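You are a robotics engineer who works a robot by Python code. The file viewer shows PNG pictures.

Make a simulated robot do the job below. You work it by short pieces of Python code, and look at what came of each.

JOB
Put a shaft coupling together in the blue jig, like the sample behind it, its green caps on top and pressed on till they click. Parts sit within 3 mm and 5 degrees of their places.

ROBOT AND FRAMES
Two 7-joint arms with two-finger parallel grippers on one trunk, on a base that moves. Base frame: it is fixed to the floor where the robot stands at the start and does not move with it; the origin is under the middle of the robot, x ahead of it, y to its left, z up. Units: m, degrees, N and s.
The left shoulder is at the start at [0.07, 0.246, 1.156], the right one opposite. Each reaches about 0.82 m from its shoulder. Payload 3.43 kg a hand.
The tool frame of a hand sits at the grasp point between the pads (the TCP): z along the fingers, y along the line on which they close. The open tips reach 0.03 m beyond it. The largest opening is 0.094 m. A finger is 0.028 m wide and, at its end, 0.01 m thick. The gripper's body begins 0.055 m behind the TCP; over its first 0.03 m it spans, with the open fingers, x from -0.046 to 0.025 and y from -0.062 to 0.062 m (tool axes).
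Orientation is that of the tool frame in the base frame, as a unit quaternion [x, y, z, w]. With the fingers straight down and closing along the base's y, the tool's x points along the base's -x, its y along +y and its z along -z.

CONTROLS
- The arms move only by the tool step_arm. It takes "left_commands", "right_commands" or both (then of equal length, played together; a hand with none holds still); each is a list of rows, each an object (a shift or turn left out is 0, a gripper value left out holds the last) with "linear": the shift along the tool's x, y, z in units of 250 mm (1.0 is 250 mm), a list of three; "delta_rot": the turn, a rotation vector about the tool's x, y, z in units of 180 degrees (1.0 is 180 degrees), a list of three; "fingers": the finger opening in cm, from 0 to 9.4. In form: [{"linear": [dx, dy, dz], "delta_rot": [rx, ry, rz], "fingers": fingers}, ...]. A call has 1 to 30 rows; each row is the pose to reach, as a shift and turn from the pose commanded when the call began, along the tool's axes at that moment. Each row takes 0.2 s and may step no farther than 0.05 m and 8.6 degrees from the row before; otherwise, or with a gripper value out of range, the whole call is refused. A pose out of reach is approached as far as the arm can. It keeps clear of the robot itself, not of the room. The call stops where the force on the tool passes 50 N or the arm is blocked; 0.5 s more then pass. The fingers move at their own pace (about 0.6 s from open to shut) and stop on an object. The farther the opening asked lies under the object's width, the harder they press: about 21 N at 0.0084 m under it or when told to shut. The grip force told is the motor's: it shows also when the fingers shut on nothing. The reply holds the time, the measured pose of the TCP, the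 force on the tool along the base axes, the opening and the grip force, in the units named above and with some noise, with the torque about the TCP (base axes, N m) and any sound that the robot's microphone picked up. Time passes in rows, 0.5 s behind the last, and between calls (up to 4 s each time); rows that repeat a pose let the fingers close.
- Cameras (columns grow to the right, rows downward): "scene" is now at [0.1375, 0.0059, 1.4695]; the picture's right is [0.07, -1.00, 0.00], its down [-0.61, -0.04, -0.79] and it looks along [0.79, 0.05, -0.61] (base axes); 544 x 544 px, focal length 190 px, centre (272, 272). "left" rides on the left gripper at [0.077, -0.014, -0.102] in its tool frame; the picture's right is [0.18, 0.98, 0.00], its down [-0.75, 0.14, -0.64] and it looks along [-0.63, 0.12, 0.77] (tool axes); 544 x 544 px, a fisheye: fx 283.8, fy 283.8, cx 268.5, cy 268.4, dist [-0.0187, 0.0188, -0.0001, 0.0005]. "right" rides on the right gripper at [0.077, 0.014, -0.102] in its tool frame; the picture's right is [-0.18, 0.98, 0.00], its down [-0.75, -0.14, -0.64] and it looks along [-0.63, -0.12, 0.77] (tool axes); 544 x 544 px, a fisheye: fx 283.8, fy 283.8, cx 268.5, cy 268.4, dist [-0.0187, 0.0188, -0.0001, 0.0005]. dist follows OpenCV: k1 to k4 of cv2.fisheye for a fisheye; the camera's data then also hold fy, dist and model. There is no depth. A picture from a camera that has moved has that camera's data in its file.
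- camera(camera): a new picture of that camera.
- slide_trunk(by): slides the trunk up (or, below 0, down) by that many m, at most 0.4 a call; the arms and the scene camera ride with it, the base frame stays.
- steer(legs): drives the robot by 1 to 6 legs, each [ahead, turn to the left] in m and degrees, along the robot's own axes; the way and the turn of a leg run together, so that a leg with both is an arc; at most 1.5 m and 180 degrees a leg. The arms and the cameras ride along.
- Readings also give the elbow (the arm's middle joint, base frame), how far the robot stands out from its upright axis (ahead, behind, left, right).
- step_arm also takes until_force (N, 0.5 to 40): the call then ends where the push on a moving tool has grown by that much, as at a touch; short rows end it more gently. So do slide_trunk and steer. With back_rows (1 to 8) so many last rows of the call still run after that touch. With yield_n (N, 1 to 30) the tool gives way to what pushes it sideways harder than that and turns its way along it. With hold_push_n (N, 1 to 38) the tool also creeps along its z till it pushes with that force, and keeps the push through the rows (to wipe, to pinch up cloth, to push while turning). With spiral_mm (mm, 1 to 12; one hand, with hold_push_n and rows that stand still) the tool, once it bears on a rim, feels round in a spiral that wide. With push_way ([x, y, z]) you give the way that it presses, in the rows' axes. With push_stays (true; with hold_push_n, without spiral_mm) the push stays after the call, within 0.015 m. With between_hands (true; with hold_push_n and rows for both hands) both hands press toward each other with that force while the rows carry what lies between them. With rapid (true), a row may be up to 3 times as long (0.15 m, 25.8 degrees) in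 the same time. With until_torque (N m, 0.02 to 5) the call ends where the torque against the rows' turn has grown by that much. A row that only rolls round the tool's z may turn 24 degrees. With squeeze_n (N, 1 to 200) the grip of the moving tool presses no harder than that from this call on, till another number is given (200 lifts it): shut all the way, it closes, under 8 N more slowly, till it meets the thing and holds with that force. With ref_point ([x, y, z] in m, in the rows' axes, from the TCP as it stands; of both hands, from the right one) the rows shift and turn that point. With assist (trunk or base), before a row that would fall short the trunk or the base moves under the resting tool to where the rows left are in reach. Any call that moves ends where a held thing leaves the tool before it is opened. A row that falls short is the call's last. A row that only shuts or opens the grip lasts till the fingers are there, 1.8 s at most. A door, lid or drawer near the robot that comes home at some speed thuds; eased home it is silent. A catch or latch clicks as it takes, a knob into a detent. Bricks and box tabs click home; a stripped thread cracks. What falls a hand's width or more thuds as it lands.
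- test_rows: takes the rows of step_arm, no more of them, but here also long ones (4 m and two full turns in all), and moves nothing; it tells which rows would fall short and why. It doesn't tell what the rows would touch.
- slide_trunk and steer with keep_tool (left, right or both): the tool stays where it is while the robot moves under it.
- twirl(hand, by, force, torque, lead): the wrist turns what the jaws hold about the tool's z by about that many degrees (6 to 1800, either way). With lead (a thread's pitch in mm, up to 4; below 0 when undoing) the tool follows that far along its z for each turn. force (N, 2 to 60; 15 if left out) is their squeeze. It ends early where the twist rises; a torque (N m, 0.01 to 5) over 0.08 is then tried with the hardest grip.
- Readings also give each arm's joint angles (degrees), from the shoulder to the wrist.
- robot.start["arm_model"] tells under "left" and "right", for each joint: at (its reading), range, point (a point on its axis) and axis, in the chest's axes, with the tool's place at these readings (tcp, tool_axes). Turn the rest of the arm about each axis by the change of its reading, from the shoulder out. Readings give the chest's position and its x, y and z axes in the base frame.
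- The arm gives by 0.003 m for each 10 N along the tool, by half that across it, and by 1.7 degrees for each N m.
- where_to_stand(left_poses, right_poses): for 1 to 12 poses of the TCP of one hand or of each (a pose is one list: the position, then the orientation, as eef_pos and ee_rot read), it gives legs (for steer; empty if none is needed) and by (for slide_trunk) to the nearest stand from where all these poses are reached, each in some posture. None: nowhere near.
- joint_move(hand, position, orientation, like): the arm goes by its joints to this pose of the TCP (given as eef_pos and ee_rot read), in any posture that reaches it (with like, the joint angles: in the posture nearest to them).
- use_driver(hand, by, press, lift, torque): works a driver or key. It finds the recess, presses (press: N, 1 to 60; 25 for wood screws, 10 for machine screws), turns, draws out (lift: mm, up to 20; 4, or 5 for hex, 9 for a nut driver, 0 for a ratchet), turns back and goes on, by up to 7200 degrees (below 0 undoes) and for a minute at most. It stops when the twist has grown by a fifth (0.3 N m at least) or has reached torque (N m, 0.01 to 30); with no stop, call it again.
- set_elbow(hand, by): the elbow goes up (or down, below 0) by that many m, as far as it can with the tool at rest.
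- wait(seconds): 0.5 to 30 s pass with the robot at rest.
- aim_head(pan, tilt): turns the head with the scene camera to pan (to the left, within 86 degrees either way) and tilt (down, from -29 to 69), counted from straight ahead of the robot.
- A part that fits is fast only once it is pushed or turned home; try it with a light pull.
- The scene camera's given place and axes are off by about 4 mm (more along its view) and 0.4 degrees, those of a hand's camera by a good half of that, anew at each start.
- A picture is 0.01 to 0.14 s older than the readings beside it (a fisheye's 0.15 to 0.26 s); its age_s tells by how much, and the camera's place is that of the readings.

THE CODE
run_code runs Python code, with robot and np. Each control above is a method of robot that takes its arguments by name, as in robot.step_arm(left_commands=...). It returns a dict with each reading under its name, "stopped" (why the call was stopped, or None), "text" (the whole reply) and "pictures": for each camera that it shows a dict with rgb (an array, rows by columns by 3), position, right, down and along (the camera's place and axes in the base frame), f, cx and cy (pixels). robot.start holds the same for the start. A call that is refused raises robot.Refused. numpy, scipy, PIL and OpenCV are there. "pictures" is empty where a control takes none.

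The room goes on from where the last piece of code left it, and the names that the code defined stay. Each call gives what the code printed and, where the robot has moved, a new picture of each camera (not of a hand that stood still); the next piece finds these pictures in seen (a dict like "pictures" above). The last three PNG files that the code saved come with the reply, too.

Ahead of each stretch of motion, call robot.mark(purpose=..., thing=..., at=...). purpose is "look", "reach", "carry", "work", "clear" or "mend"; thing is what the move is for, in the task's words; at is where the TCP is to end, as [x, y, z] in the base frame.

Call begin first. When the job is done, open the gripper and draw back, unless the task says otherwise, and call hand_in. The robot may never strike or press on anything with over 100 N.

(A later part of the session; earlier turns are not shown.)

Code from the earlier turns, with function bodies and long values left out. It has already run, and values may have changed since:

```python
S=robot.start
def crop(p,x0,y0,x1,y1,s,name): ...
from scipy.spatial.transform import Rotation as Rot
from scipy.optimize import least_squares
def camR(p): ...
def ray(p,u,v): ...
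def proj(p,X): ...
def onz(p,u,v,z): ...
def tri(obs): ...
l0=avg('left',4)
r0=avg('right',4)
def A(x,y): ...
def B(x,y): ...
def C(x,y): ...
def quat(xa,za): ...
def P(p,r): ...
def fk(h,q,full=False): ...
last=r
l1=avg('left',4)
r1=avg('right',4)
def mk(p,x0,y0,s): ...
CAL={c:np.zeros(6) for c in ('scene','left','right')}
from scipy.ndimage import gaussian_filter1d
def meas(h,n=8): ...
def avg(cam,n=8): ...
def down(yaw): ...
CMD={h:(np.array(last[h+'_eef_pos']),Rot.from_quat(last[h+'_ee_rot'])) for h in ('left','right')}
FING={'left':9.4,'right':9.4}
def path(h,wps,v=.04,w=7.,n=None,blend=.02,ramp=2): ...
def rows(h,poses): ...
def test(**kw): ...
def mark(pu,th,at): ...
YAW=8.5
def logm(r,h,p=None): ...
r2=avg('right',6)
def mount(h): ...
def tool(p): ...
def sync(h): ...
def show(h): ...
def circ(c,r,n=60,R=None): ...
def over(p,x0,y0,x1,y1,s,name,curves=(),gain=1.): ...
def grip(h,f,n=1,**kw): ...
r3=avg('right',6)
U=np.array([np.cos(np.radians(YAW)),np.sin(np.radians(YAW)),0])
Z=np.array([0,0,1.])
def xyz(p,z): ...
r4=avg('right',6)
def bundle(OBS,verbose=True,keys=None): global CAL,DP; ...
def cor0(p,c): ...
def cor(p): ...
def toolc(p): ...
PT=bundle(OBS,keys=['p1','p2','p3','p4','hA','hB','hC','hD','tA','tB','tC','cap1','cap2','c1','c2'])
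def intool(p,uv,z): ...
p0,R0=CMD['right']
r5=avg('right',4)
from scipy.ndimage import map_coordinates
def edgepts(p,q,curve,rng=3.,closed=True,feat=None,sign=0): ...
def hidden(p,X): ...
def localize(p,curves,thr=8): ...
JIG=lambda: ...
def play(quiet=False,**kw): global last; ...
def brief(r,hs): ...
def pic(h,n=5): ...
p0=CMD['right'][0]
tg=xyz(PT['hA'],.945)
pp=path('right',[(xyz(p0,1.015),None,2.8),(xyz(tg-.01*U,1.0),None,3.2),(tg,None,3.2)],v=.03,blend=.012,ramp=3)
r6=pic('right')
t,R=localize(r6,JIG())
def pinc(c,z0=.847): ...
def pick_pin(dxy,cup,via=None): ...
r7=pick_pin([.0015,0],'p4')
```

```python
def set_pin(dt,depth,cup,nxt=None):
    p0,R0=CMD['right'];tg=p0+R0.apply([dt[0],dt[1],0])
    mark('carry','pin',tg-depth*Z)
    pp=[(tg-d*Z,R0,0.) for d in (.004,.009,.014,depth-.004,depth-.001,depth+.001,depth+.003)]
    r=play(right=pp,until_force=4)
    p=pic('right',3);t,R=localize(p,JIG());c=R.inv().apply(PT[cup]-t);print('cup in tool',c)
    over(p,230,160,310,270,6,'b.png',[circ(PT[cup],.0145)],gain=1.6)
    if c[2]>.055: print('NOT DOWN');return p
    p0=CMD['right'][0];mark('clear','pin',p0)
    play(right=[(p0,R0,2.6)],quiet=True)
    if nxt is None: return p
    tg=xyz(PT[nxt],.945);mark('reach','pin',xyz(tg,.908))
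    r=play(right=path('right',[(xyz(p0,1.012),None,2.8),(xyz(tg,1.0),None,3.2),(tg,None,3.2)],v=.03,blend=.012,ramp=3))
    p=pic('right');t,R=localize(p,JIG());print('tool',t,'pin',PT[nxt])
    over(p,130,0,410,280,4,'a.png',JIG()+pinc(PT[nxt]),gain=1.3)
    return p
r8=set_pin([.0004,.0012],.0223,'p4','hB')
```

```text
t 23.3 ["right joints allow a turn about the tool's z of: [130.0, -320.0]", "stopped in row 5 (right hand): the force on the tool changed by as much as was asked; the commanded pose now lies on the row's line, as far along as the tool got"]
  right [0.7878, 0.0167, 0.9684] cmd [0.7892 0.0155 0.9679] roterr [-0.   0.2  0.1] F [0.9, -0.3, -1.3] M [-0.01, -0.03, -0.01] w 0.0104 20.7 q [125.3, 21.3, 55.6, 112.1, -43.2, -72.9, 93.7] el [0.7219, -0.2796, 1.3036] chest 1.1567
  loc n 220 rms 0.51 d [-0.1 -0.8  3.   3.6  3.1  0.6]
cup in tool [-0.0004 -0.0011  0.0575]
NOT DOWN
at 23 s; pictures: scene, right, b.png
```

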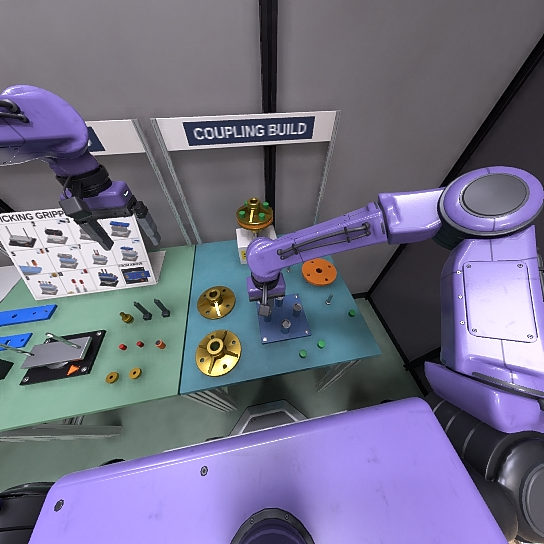

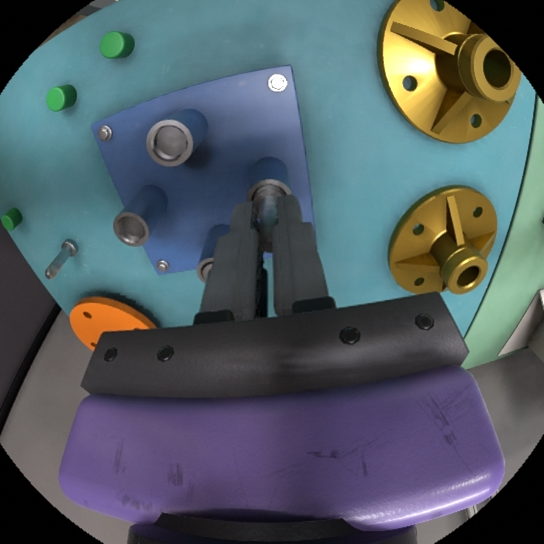

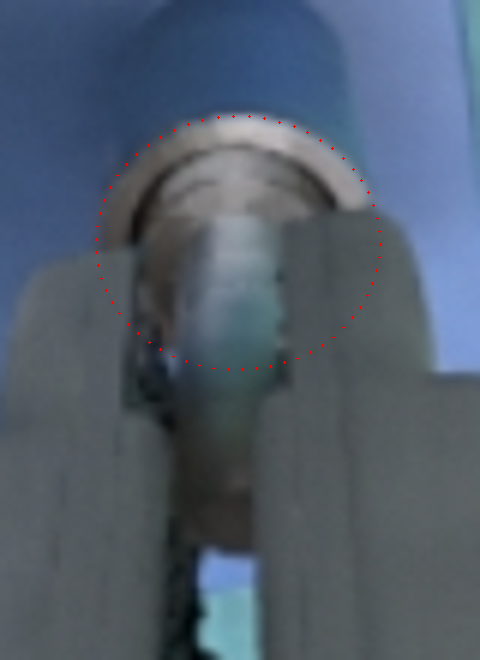

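```python
t,R=toolc(r8);CMD['right']=(xyz(CMD['right'][0],t[2]),down(YAW))
p0,R0=CMD['right'];tg=p0+R0.apply([-.0007,-.0004,0])
mark('carry','pin',tg-.006*Z)
r=play(right=[(tg-d*Z,R0,0.) for d in (.001,.003,.005,.007,.008)],until_force=5)
p=pic('right',3);t,R=localize(p,JIG());c=R.inv().apply(PT['p4']-t);print('cup in tool',c,t)
over(p,230,160,310,270,8,'b.png',[circ(PT['p4'],.0145)],gain=1.6);r9=p
```

```text
t 24.9 ["right joints allow a turn about the tool's z of: [130.0, -320.0]", "stopped in row 5 (right hand): the force on the tool changed by as much as was asked; the commanded pose now lies on the row's line, as far along as the tool got"]
  right [0.7896, 0.0151, 0.963] cmd [0.7899 0.0152 0.9625] roterr [-0.   0.3  0.1] F [0.2, 0.3, 1.4] M [0.04, -0.01, 0.0] w 0.0104 21.5 q [124.9, 20.9, 55.0, 111.8, -43.7, -72.0, 93.3] el [0.7238, -0.2799, 1.3033] chest 1.1566
  loc n 224 rms 0.52 d [-1.4 -1.   1.1  5.6  0.8  0.4]
cup in tool [ 0.0001 -0.0012  0.0532] [0.7902 0.0154 0.96  ]
at 25 s; pictures: scene, right, b.png
```

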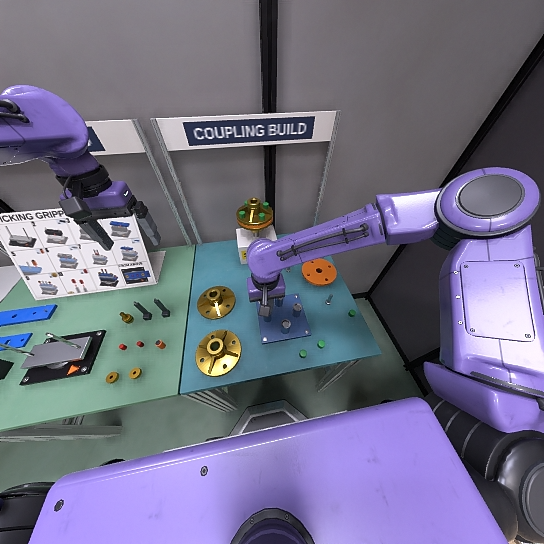

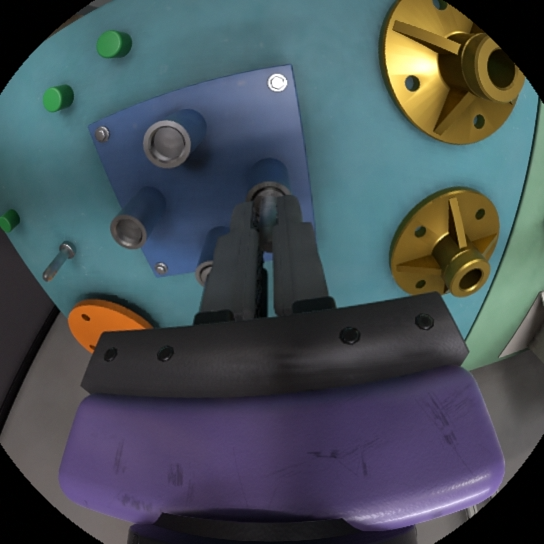

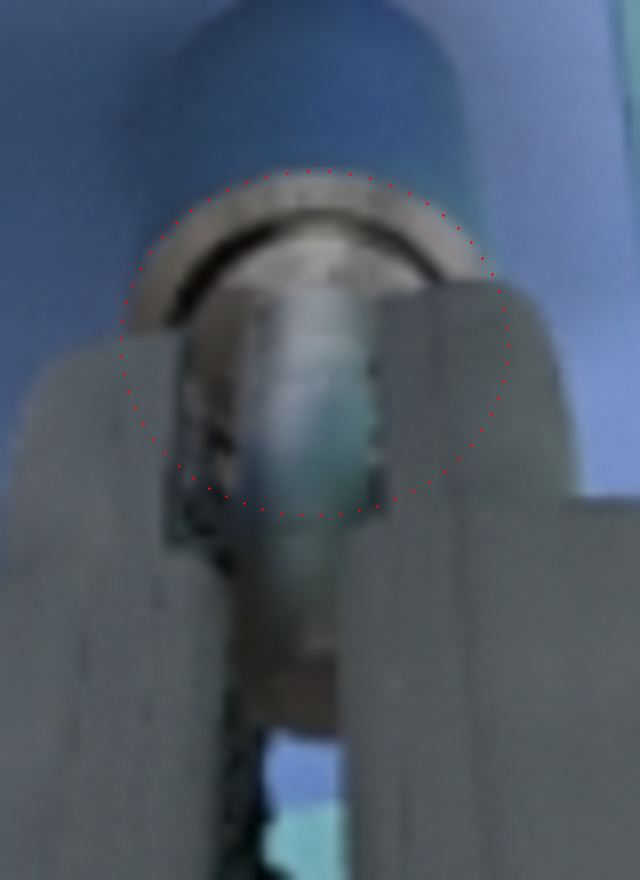

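```python
def leave_pin(nxt):
    p0,R0=CMD['right'];mark('clear','pin',p0)
    play(right=[(p0,R0,2.6)],quiet=True)
    tg=xyz(PT[nxt],.945);mark('reach','pin',xyz(tg,.908))
    r=play(right=path('right',[(xyz(p0,1.015),None,2.8),(xyz(tg,1.005),None,3.2),(tg,None,3.2)],v=.03,blend=.012,ramp=3))
    p=pic('right');t,R=localize(p,JIG());print('tool',t,'pin',PT[nxt])
    over(p,130,0,410,280,4,'a.png',JIG()+pinc(PT[nxt]),gain=1.3)
    return p
CMD['right']=(xyz(CMD['right'][0],.9603),down(YAW))
r10=leave_pin('hB')
```

```text
t 28.7 ["right joints allow a turn about the tool's z of: [150.0, -250.0]"]
  right [1.0068, -0.0749, 0.9453] cmd [ 1.0082 -0.0753  0.945 ] roterr [0.2 0.  0.1] F [-0.5, -0.1, -0.2] M [0.02, 0.01, -0.01] w 0.0326 0.0 q [108.0, 22.1, 55.3, 67.2, -37.5, -86.0, 60.2] el [0.7548, -0.279, 1.2256] chest 1.1565
  loc n 1 rms 0.94 d [-0.  0.  0.  0. -0. -0.]
tool [ 1.0048 -0.073   0.9483] pin [ 1.0082 -0.0753  0.8537]
at 29 s; pictures: scene, right, a.png
```

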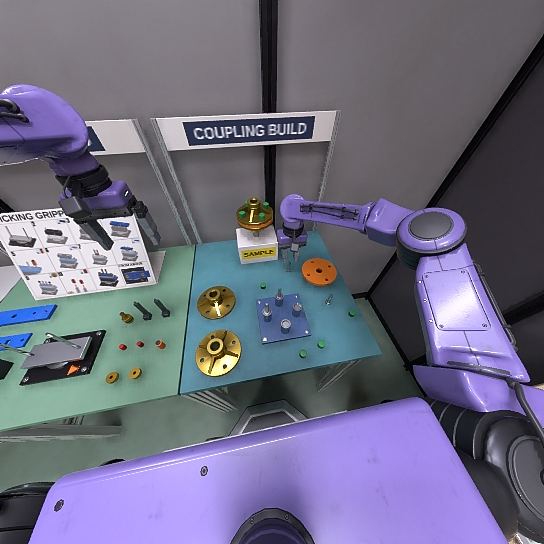

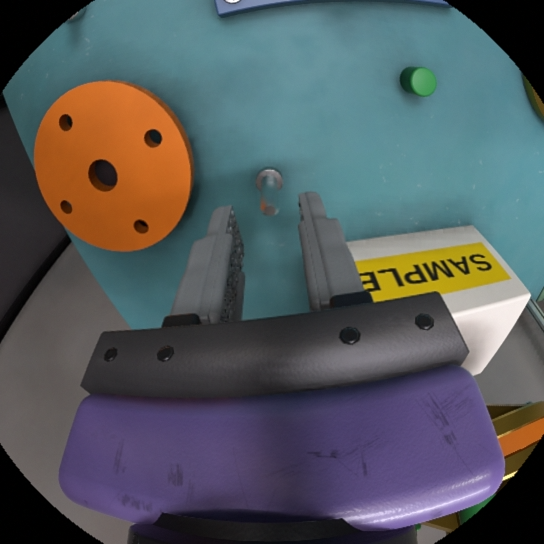

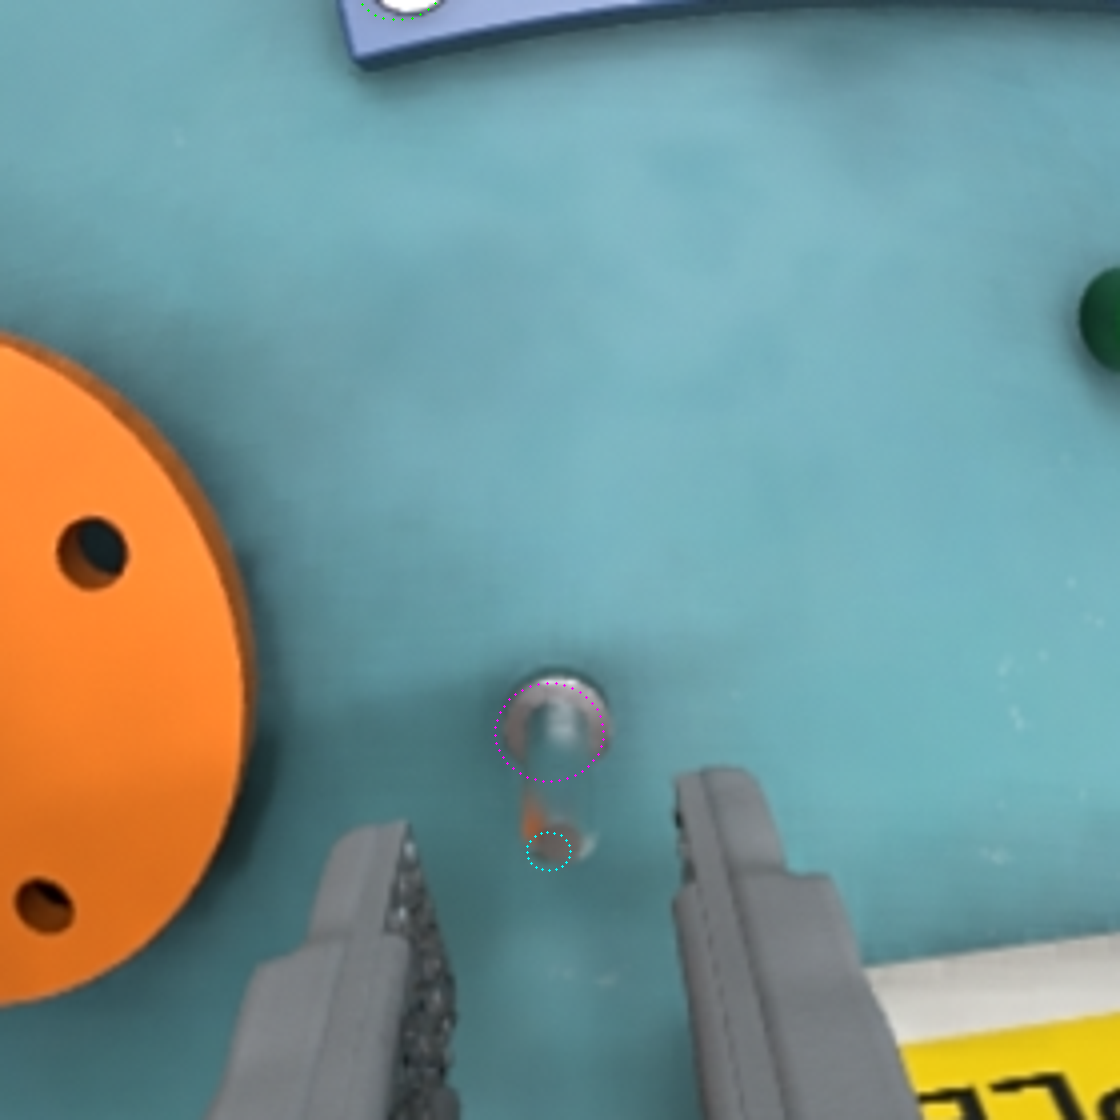

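```python
r11=pick_pin([.0008,0],'p2')
```

```text
t 30.3 ["right joints allow a turn about the tool's z of: [150.0, -240.0]"]
  right [1.0093, -0.075, 0.9109] cmd [ 1.009  -0.0753  0.908 ] roterr [ 0.1  0.2 -0. ] F [0.3, -0.9, 0.4] M [-0.01, 0.01, 0.0] w 0.0103 21.5 q [104.3, 20.8, 53.8, 65.1, -39.5, -81.9, 57.9] el [0.7586, -0.2731, 1.2096] chest 1.1565
t 33.8 ["right joints allow a turn about the tool's z of: [160.0, -310.0]"]
  right [0.8038, -0.0835, 0.9806] cmd [ 0.8048 -0.0839  0.977 ] roterr [ 0.1  0.2 -0. ] F [-0.1, -0.3, -0.8] M [-0.01, -0.02, 0.01] w 0.0103 21.1 q [130.1, 40.7, 49.9, 121.1, -46.4, -78.5, 87.1] el [0.6886, -0.3739, 1.2914] chest 1.1577
  loc n 259 rms 0.47 d [ 1.7  0.5  0.4  4.  -0.5 -2.3]
tool [ 0.8044 -0.0825  0.9785] cup in tool [-0.0008 -0.0017  0.0718]
at 34 s; pictures: scene, right, a.png, b.png
```

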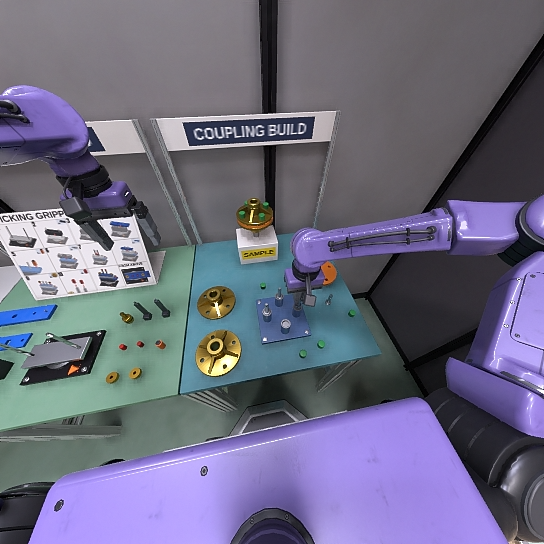

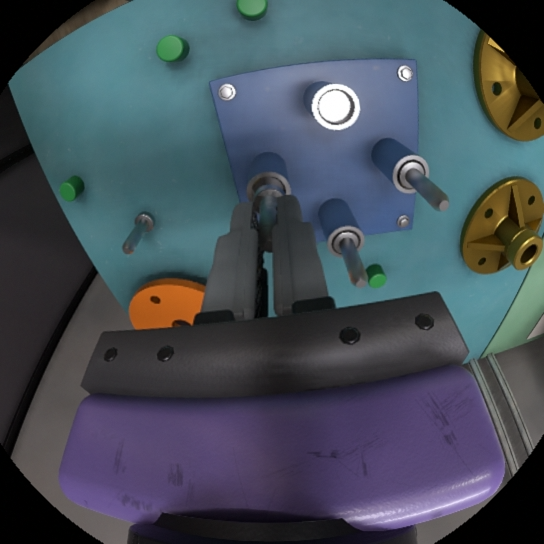

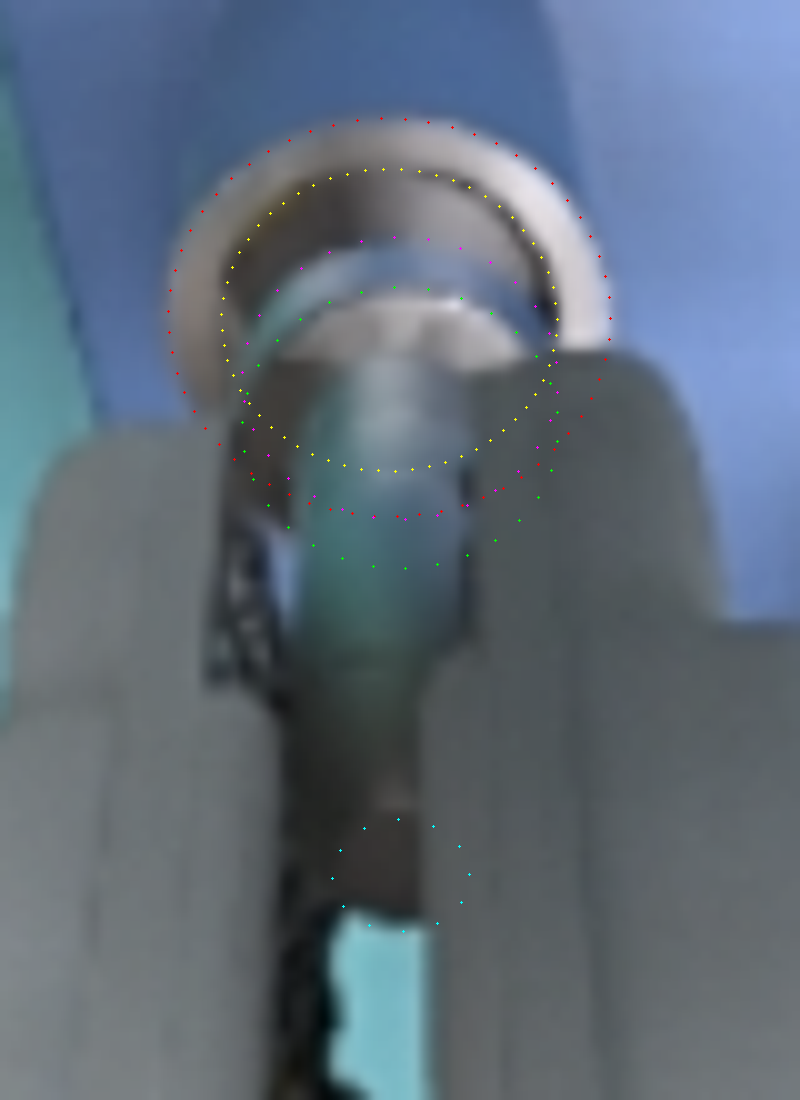

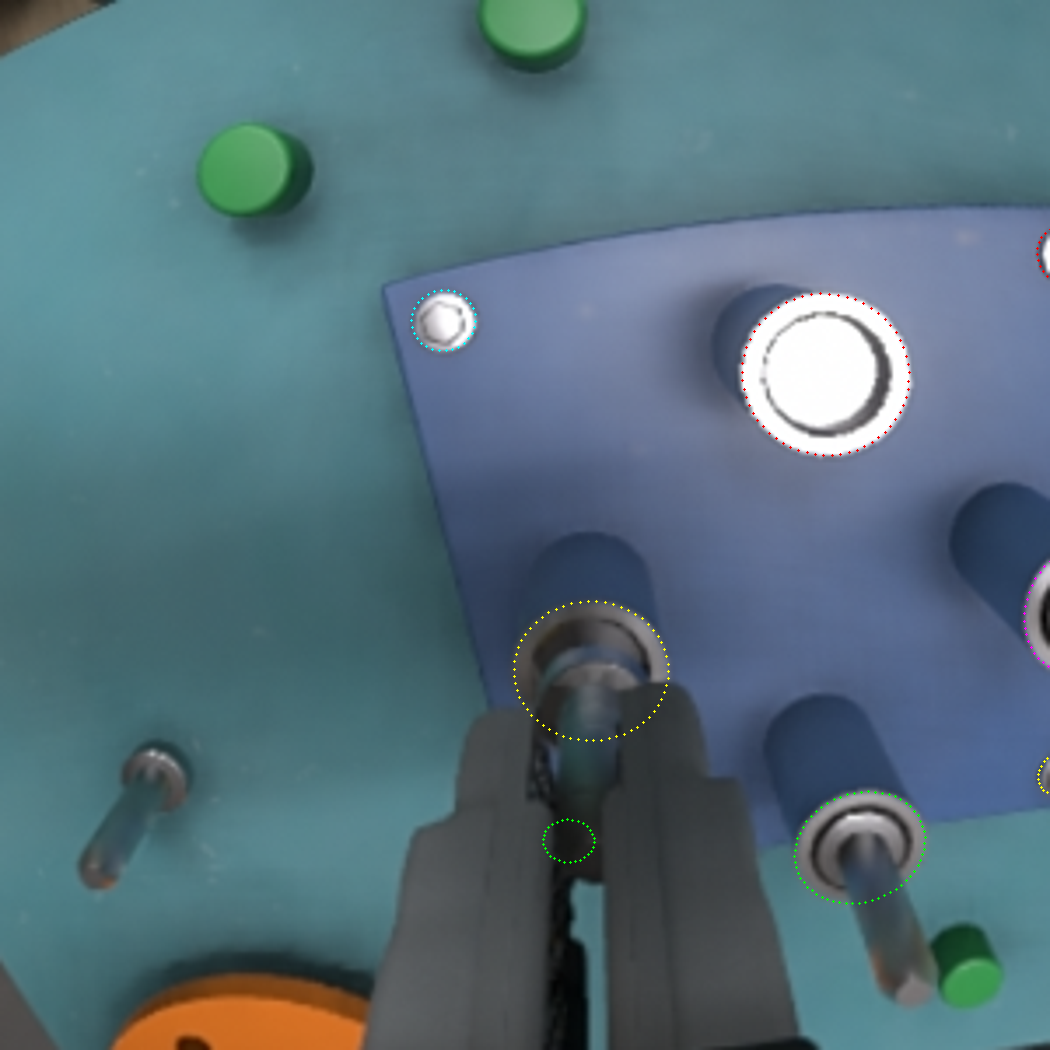

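```python
def set_pin(dt,depth,cup):
    p0,R0=CMD['right'];tg=p0+R0.apply([dt[0],dt[1],0])
    mark('carry','pin',tg-depth*Z)
    r=play(right=[(tg-d*Z,R0,0.) for d in (.004,.009,.013,depth-.003,depth-.001,depth)],until_force=6)
    p=pic('right',3);t,R=localize(p,JIG());c=R.inv().apply(PT[cup]-t);print('cup in tool',c,t)
    if r['stopped']: CMD['right']=(xyz(CMD['right'][0],t[2]),R0)
    over(p,230,160,310,270,6,'b.png',[circ(PT[cup],.0145)],gain=1.6)
    return c[2]<.0548,p
ok,r12=set_pin([-.0008,-.0006],.0188,'p2')
if ok: r13=leave_pin('hD')
```

```text
t 35.4 ["right joints allow a turn about the tool's z of: [160.0, -310.0]"]
  right [0.8041, -0.0841, 0.9631] cmd [ 0.8057 -0.0844  0.9582] roterr [ 0.1  0.2 -0. ] F [0.1, 1.8, 3.0] M [0.05, -0.04, 0.03] w 0.0103 21.4 q [128.2, 40.1, 48.8, 120.8, -49.2, -76.0, 86.7] el [0.6972, -0.3737, 1.2862] chest 1.1562
  loc n 228 rms 0.47 d [-0.5  0.5  2.   5.  -3.1  0.6]
cup in tool [ 0.0001 -0.0005  0.0544] [ 0.8054 -0.0837  0.9611]
t 38.9 ["right joints allow a turn about the tool's z of: [190.0, -250.0]"]
  right [0.8501, -0.2078, 0.9475] cmd [ 0.8511 -0.2069  0.945 ] roterr [-0.   0.1 -0. ] F [-0.4, 0.1, 0.7] M [-0.02, 0.04, 0.0] w 0.0324 0.1 q [129.8, 60.4, 41.6, 117.6, -54.3, -84.1, 71.0] el [0.6451, -0.4516, 1.2389] chest 1.157
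  loc n 167 rms 0.54 d [-0.7  1.4  0.6  1.6 -0.3 -0.9]
tool [ 0.8502 -0.2072  0.9473] pin [ 0.8511 -0.2069  0.8533]
at 39 s; pictures: scene, right, b.png, a.png
```

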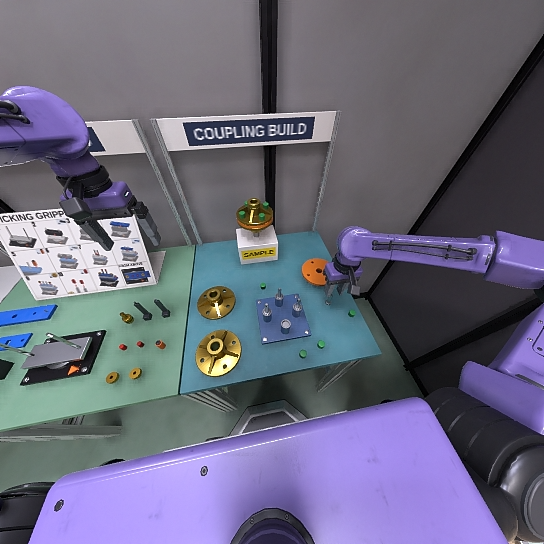

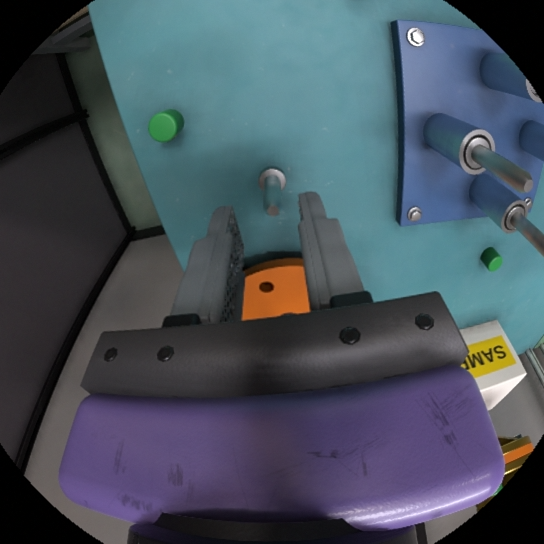

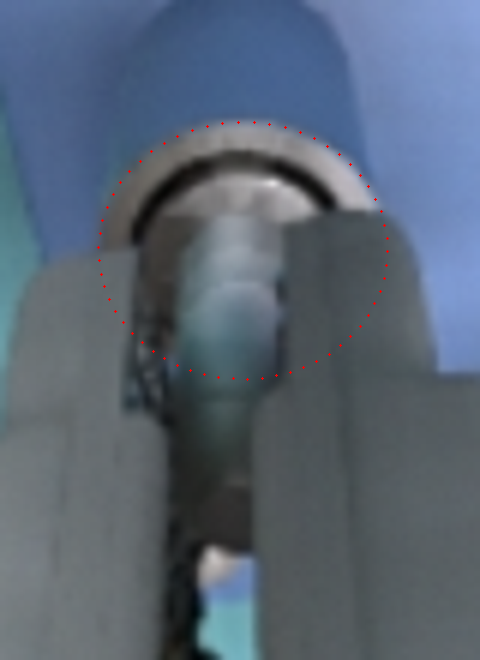

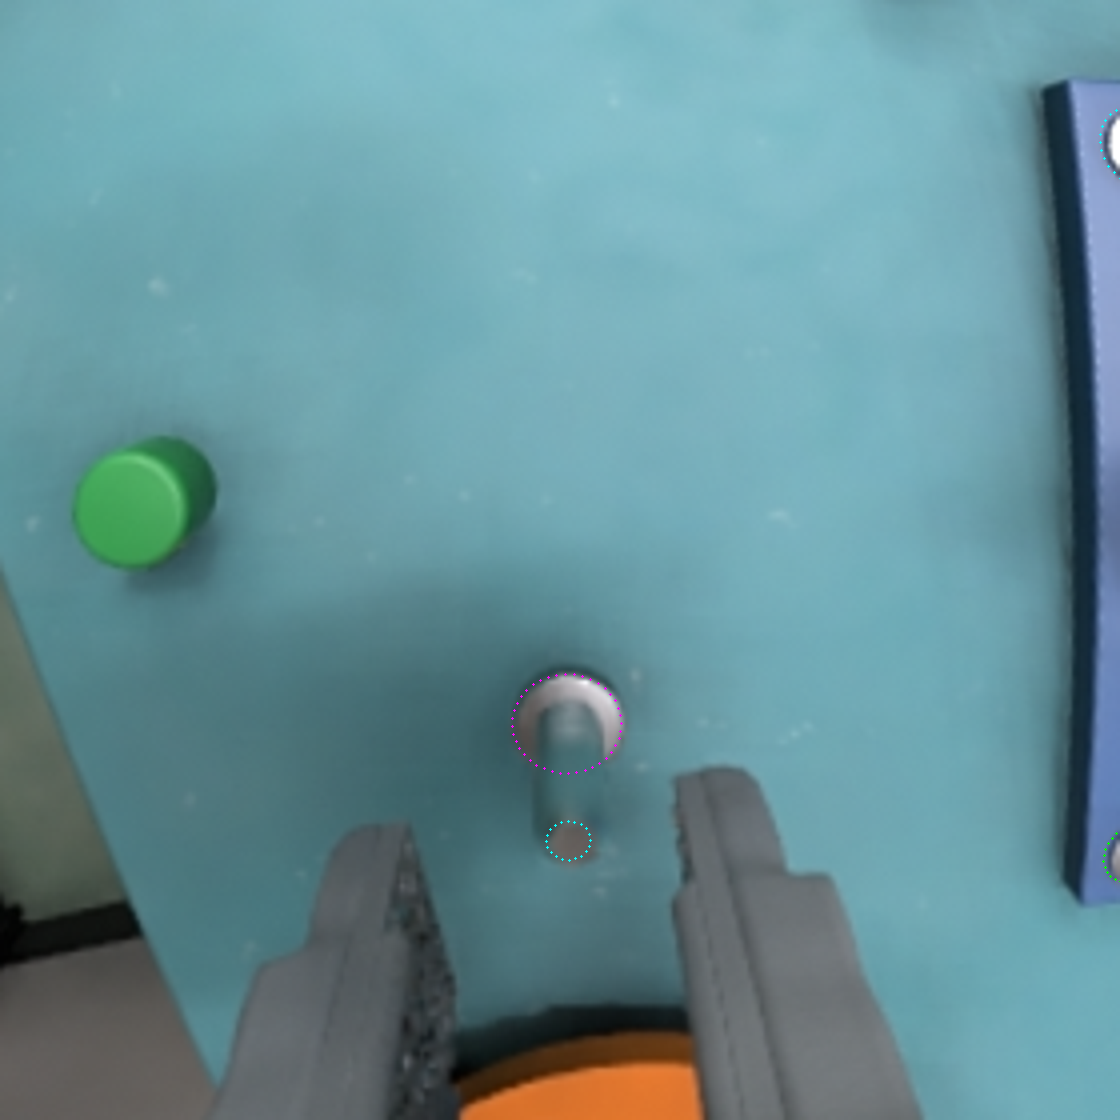

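```python
r14=pick_pin([.0009,.0012],'p1',via=[.772,-.115,1.003])
```

```text
t 40.6 ["right joints allow a turn about the tool's z of: [190.0, -250.0]"]
  right [0.8501, -0.2059, 0.9102] cmd [ 0.852  -0.2057  0.908 ] roterr [-0.   0.2 -0. ] F [-1.2, 0.1, 0.6] M [-0.04, -0.02, -0.01] w 0.0104 20.7 q [124.7, 58.3, 40.2, 116.2, -59.7, -77.6, 69.7] el [0.6597, -0.449, 1.2342] chest 1.157
t 44.0 ["right joints allow a turn about the tool's z of: [150.0, -320.0]"]
  right [0.7455, -0.0416, 0.9802] cmd [ 0.7481 -0.0423  0.977 ] roterr [-0.   0.2 -0. ] F [-0.4, 0.6, -0.9] M [-0.04, -0.02, 0.03] w 0.0104 21.5 q [131.8, 33.3, 53.6, 127.6, -45.8, -74.1, 97.4] el [0.697, -0.3394, 1.3118] chest 1.1563
  loc n 88 rms 0.86 d [-0.3 -0.9 -0.4 -6.7 -1.  -2.6]
tool [ 0.7435 -0.0407  0.9806] cup in tool [-0.0043 -0.0019  0.0739]
at 44 s; pictures: scene, right, a.png, b.png
```

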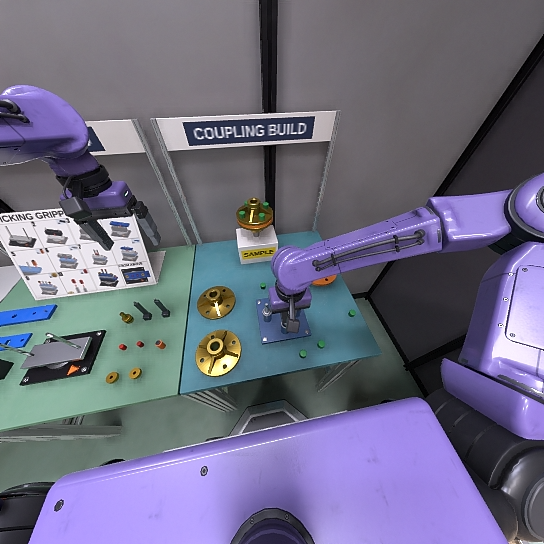

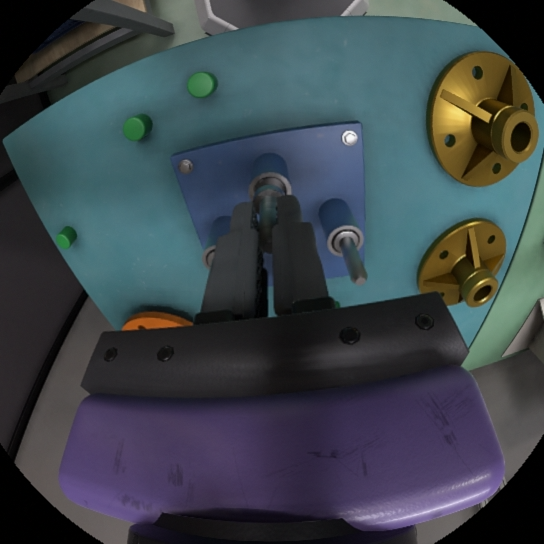

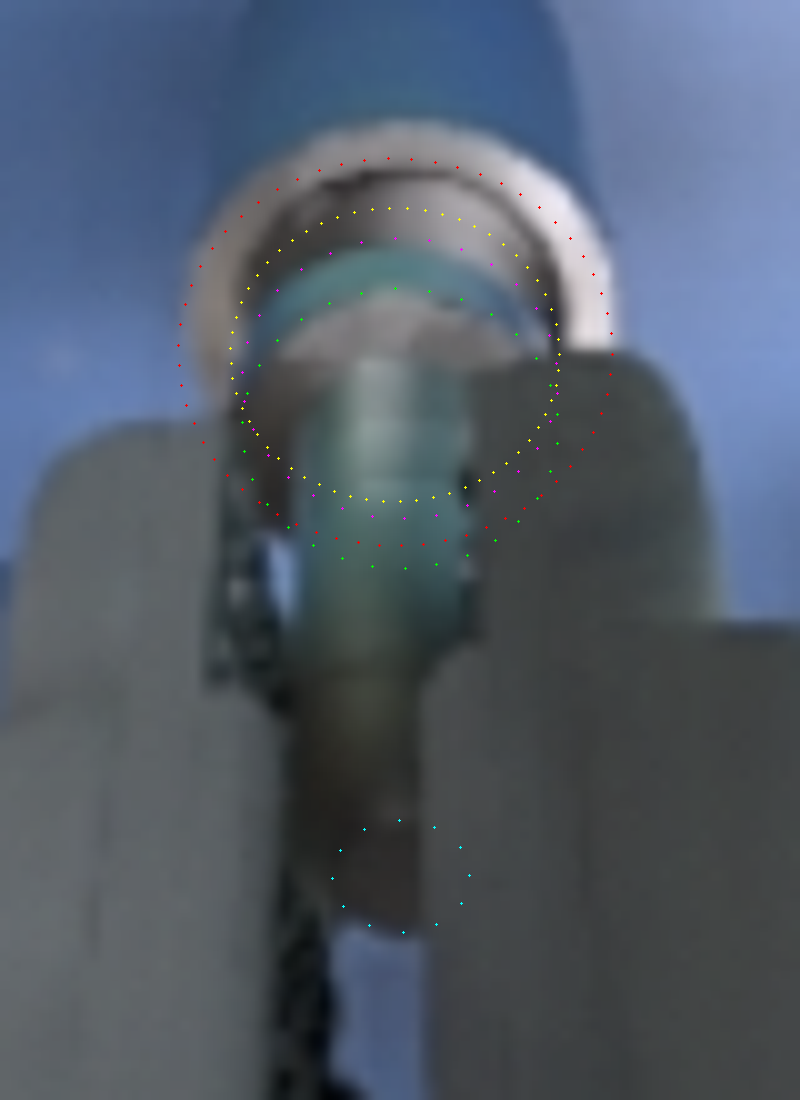

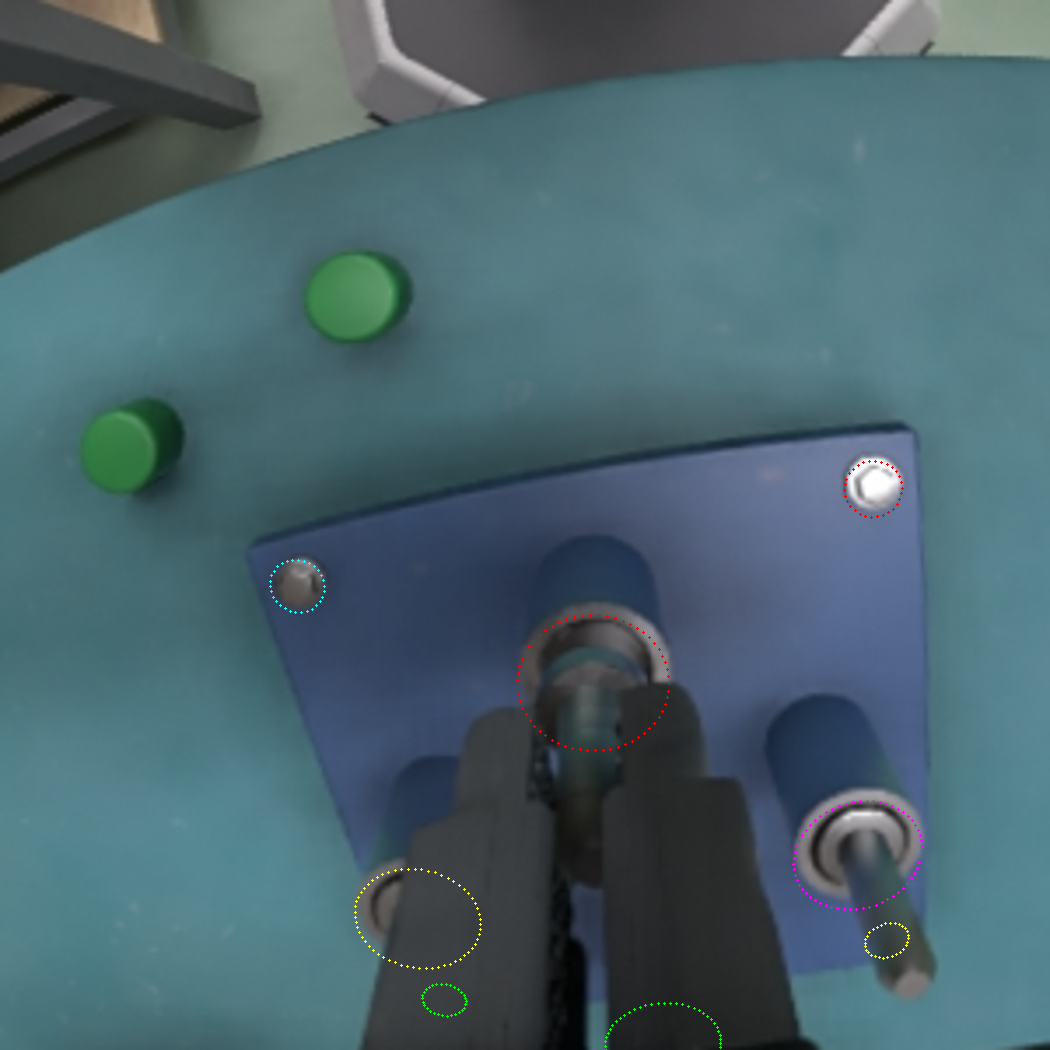

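```python
def localize(p,curves,thr=8,nstart=14):
    rs=np.random.RandomState(0);best=None;hid=[hidden(p,c) for c in curves]
    for k in range(nstart):
        p['d']=np.zeros(6) if k==0 else np.r_[rs.randn(3)*.0018,0,0,0]
        for rng in (3,2,1.5):
            XX=[];EE=[];NN=[];GG=[]
            for c,hd in zip(curves,hid):
                e,n,g=edgepts(p,cor(p),c,rng);ok=(g>thr)&~hd;XX+=[c[ok]];EE+=[e[ok]];NN+=[n[ok]];GG+=[g[ok]]
            XX,EE,NN,GG=map(np.concatenate,(XX,EE,NN,GG))
            f=lambda d:np.r_[d/np.r_[[.001]*3,[.0018]*3],np.sum((proj(cor0(p,CAL[p['cam']]+d),XX)-EE)*NN,1)/1.]
            s=least_squares(f,p['d'],loss='soft_l1',f_scale=.7,x_scale=.002);p['d']=s.x
        sc=np.sum(np.exp(-s.fun[6:]**2/.8))-np.sum(s.fun[:6]**2)*.3
        if best is None or sc>best[0]: best=(sc,s,len(XX))
    s=best[1];p['d']=s.x
    print('  loc n',best[2],'rms',np.sqrt(np.mean(s.fun[6:]**2)).round(2),'d',np.round(p['d']*1e3,1));return toolc(p) if p['cam']!='scene' else None
t,R=localize(r14,JIG());c=R.inv().apply(PT['p1']-t);print(t,c)
assert np.linalg.norm(c[:2]-[-.001,-.001])<.0012
ok,r15=set_pin([c[0]+.0003,c[1]+.0009],c[2]-.0538,'p1')
over(r15,380,30,544,330,4,'a.png')
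```

```text
loc n 113 rms 0.57 d [-1.1  3.  -0.8  0.4  0.5 -1. ]
[ 0.7455 -0.0414  0.9828] [-0.0029 -0.0012  0.076 ]
Traceback (most recent call last):
  File "code26", line 18, in <module>
    assert np.linalg.norm(c[:2]-[-.001,-.001])<.0012
           ^^^^^^^^^^^^^^^^^^^^^^^^^^^^^^^^^^^^^^^^^
AssertionError
at 44 s; pictures: none, as the robot has not moved
```

```python
ok,r15=set_pin([-.0017,-.0003],.0203,'p1')
over(r15,380,30,544,330,4,'a.png')
```

```text
t 45.8 ["right joints allow a turn about the tool's z of: [150.0, -320.0]", "stopped in row 6 (right hand): the force on the tool changed by as much as was asked; the commanded pose now lies on the row's line, as far along as the tool got"]
  right [0.748, -0.042, 0.9619] cmd [ 0.7499 -0.0423  0.9618] roterr [-0.   0.5  0.2] F [-2.1, 0.1, 0.1] M [-0.02, 0.12, -0.01] w 0.0104 21.2 q [129.6, 32.2, 51.9, 126.8, -49.0, -71.4, 96.9] el [0.7044, -0.3352, 1.3072] chest 1.1562
  loc n 117 rms 0.56 d [ 0.2 -0.6  1.7  4.9  0.2  4.4]
cup in tool [ 0.0002 -0.001   0.0529] [ 0.7489 -0.0414  0.9596]
at 46 s; pictures: scene, right, b.png, a.png
```

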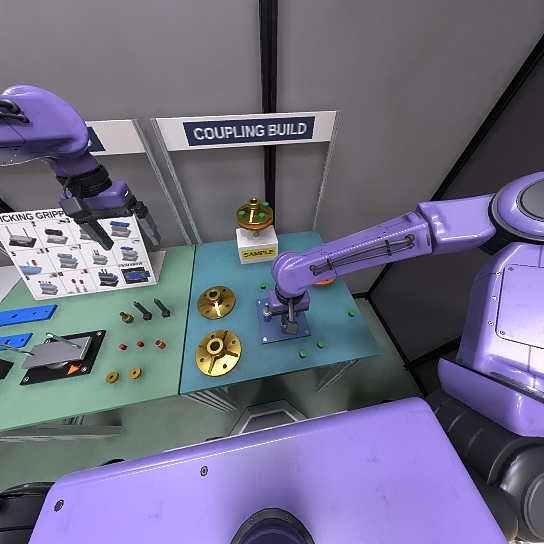

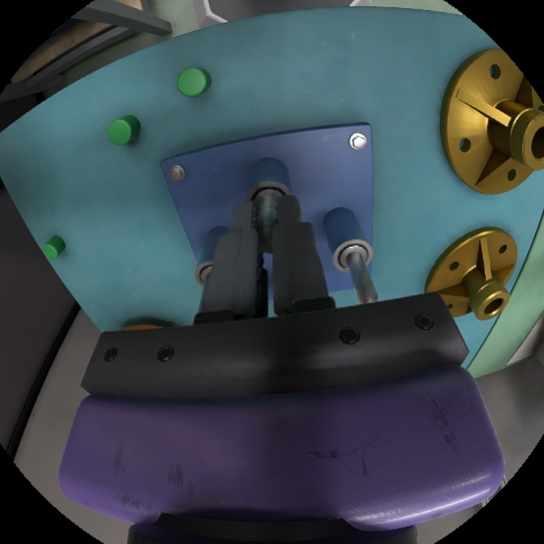

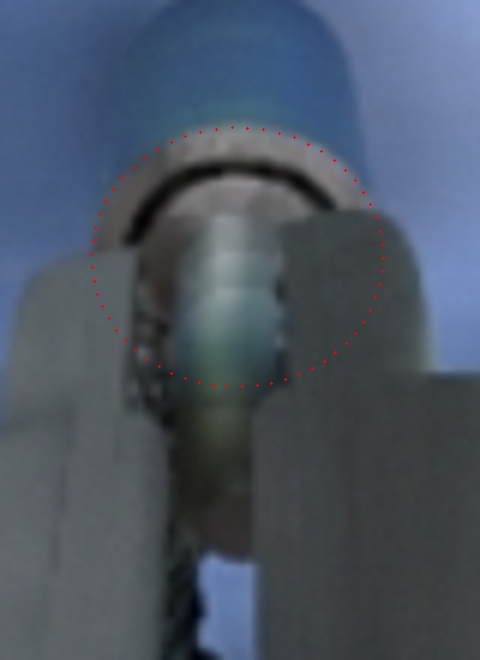

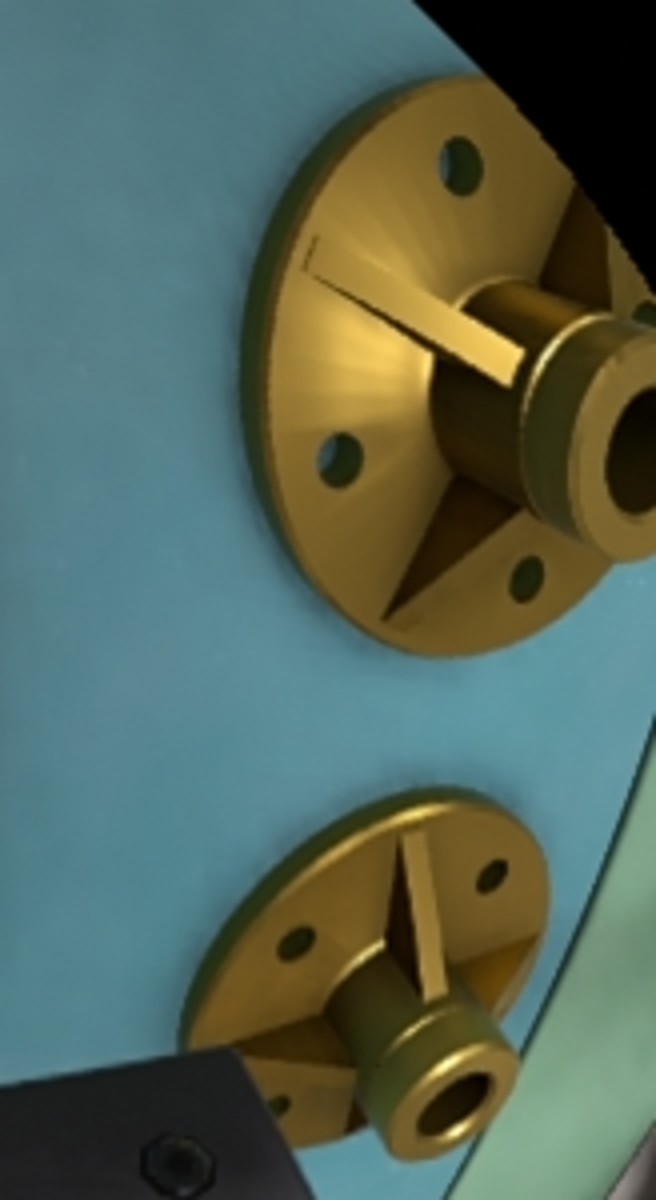

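```python
def fitcirc(pics,c,r,free=(0,1,2,3),rng=(4,2.5,1.5),thr=6,arc=None,n=80):
    x=np.r_[c,r].astype(float);free=list(free)
    for rg in rng:
        D_=[]
        for p in pics:
            cv=circ(x[:3],x[3],n);q=cor(p);e,nn,g=edgepts(p,q,cv,rg);ok=g>thr
            if p['cam']!='scene': ok&=~hidden(p,cv)
            if arc is not None:
                d=(p['position']-x[:3])[:2];d/=np.linalg.norm(d);cs=((cv-x[:3])[:,:2]@d)/x[3];ok&=(cs>=arc[0])&(cs<=arc[1])
            D_.append((q,ok,e,nn))
        def f(y):
            z=x.copy();z[free]=y;cv=circ(z[:3],z[3],n)
            return np.concatenate([np.sum((proj(q,cv)-e)*nn,1)[ok] for q,ok,e,nn in D_])
        s=least_squares(f,x[free],loss='soft_l1',f_scale=.5,x_scale=.001);x[free]=s.x
    return x,np.round(np.median(abs(s.fun)),2)
for p in (l0,l1,r0,r1): p['w']=.094
r2['w']=.034
HP=[r7,r8,r9,r11,r14,r15,l1,r1]
for k in ('h1a','h1b','h1c','h1d','h2a','h2b','h2c'):
    print(k,fitcirc(HP,xyz(PT[k],.858),.0062,rng=(2.5,2,1.5),n=24))
for k in ('h1','h2'):
    print(k,fitcirc(HP,PT[k],.012,rng=(3,2,1.5)),fitcirc(HP,PT[k],.021,rng=(3,2,1.5),arc=(-1,.2)),fitcirc(HP,xyz(PT[k],.857),.068,rng=(3,2,1.5),arc=(-1,.2),free=(0,1,3)))
DPI=[r2,r3,r6,r10,r4,r5,r1]
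for k,rr in (('d0',.012),('d1',.0062),('d2',.0062),('d3',.0062),('d4',.0062),('d0',.068)): print(k,fitcirc(DPI,PT[k],rr,rng=(3,2,1.5)))
def hubm(c,a,z0=.847,tf=.010):
    cs=[circ(xyz(c,z0),.068,90),circ(xyz(c,z0+tf),.068,90),circ(xyz(c,.904),.021),circ(xyz(c,.891),.021),circ(xyz(c,z0+tf),.0185)]
    cs.append(np.concatenate([circ(xyz(c,z0+tf)+.05*np.array([np.cos(b),np.sin(b),0]),.0062,16) for b in np.radians(a+np.arange(4)*90)]))
    return cs
over(r9,370,0,530,160,7,'a.png',hubm(PT['h1'],30))
over(r2,40,175,200,325,7,'b.png',[circ(PT['d0'],.068,90),circ(PT['d0']-.010*Z,.068,90)],gain=1.5)
over(r13,220,230,330,330,8,'c.png',[circ(PT['d0'],.068,90),circ(PT['d0']-.010*Z,.068,90),circ(xyz(PT['d0'],.847),.068,90),circ(xyz(PT['d0'],.847),.04,90)],gain=2)
for uv in [(99,333),(81,388),(440,293),(469,353),(60,470),(62,490),(88,398),(465,368),(503,440),(503,475)]:
    t,R=toolc(r10);o,d=ray(cor(r10),*uv);o=R.inv().apply(o-t);d=R.inv().apply(d);print(uv,o+d*(.022-o[0])/d[0])
```

```text
h1a (array([0.6608, 0.2163, 0.8482, 0.0048]), np.float64(0.31))
h1b (array([0.645 , 0.1362, 0.8608, 0.0062]), np.float64(0.34))
h1c (array([0.7125, 0.1186, 0.8589, 0.0062]), np.float64(0.21))
h1d (array([0.7311, 0.1869, 0.8582, 0.0062]), np.float64(0.22))
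h2a (array([0.8184, 0.2192, 0.8577, 0.0061]), np.float64(0.27))
h2b (array([0.8408, 0.1522, 0.8581, 0.006 ]), np.float64(0.21))
h2c (array([0.9085, 0.1747, 0.8576, 0.0061]), np.float64(0.43))
h1 (array([0.6878, 0.1634, 0.9002, 0.013 ]), np.float64(0.27)) (array([0.6877, 0.1651, 0.9002, 0.0224]), np.float64(0.42)) (array([0.6873, 0.1615, 0.857 , 0.0681]), np.float64(0.37))
h2 (array([0.8636, 0.197 , 0.9014, 0.0133]), np.float64(0.43)) (array([0.8634, 0.1974, 0.9015, 0.0231]), np.float64(0.36)) (array([0.8637, 0.1966, 0.857 , 0.0679]), np.float64(0.32))
d0 (array([ 0.9831, -0.1944,  0.8747,  0.0127]), np.float64(0.22))
d1 (array([ 0.9376, -0.2148,  0.874 ,  0.006 ]), np.float64(0.46))
d2 (array([ 1.0028, -0.2398,  0.8747,  0.0058]), np.float64(0.46))
d3 (array([ 1.0279, -0.1728,  0.8741,  0.0062]), np.float64(0.23))
d4 (array([ 0.9636, -0.1489,  0.8736,  0.0062]), np.float64(0.33))
d0 (array([ 0.9826, -0.1936,  0.8746,  0.068 ]), np.float64(0.71))
(99, 333) [ 0.022  -0.0515 -0.0539]
(81, 388) [ 0.022  -0.0496 -0.0739]
(440, 293) [ 0.022   0.0487 -0.0539]
(469, 353) [ 0.022   0.0484 -0.0731]
(60, 470) [ 0.022  -0.0476 -0.0979]
(62, 490) [ 0.022  -0.0451 -0.1026]
(88, 398) [ 0.022  -0.0454 -0.0766]
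(465, 368) [ 0.022   0.0458 -0.0764]
(503, 440) [ 0.022   0.0482 -0.0944]
(503, 475) [ 0.022   0.0459 -0.101 ]
at 46 s; pictures: a.png, b.png, c.png
```

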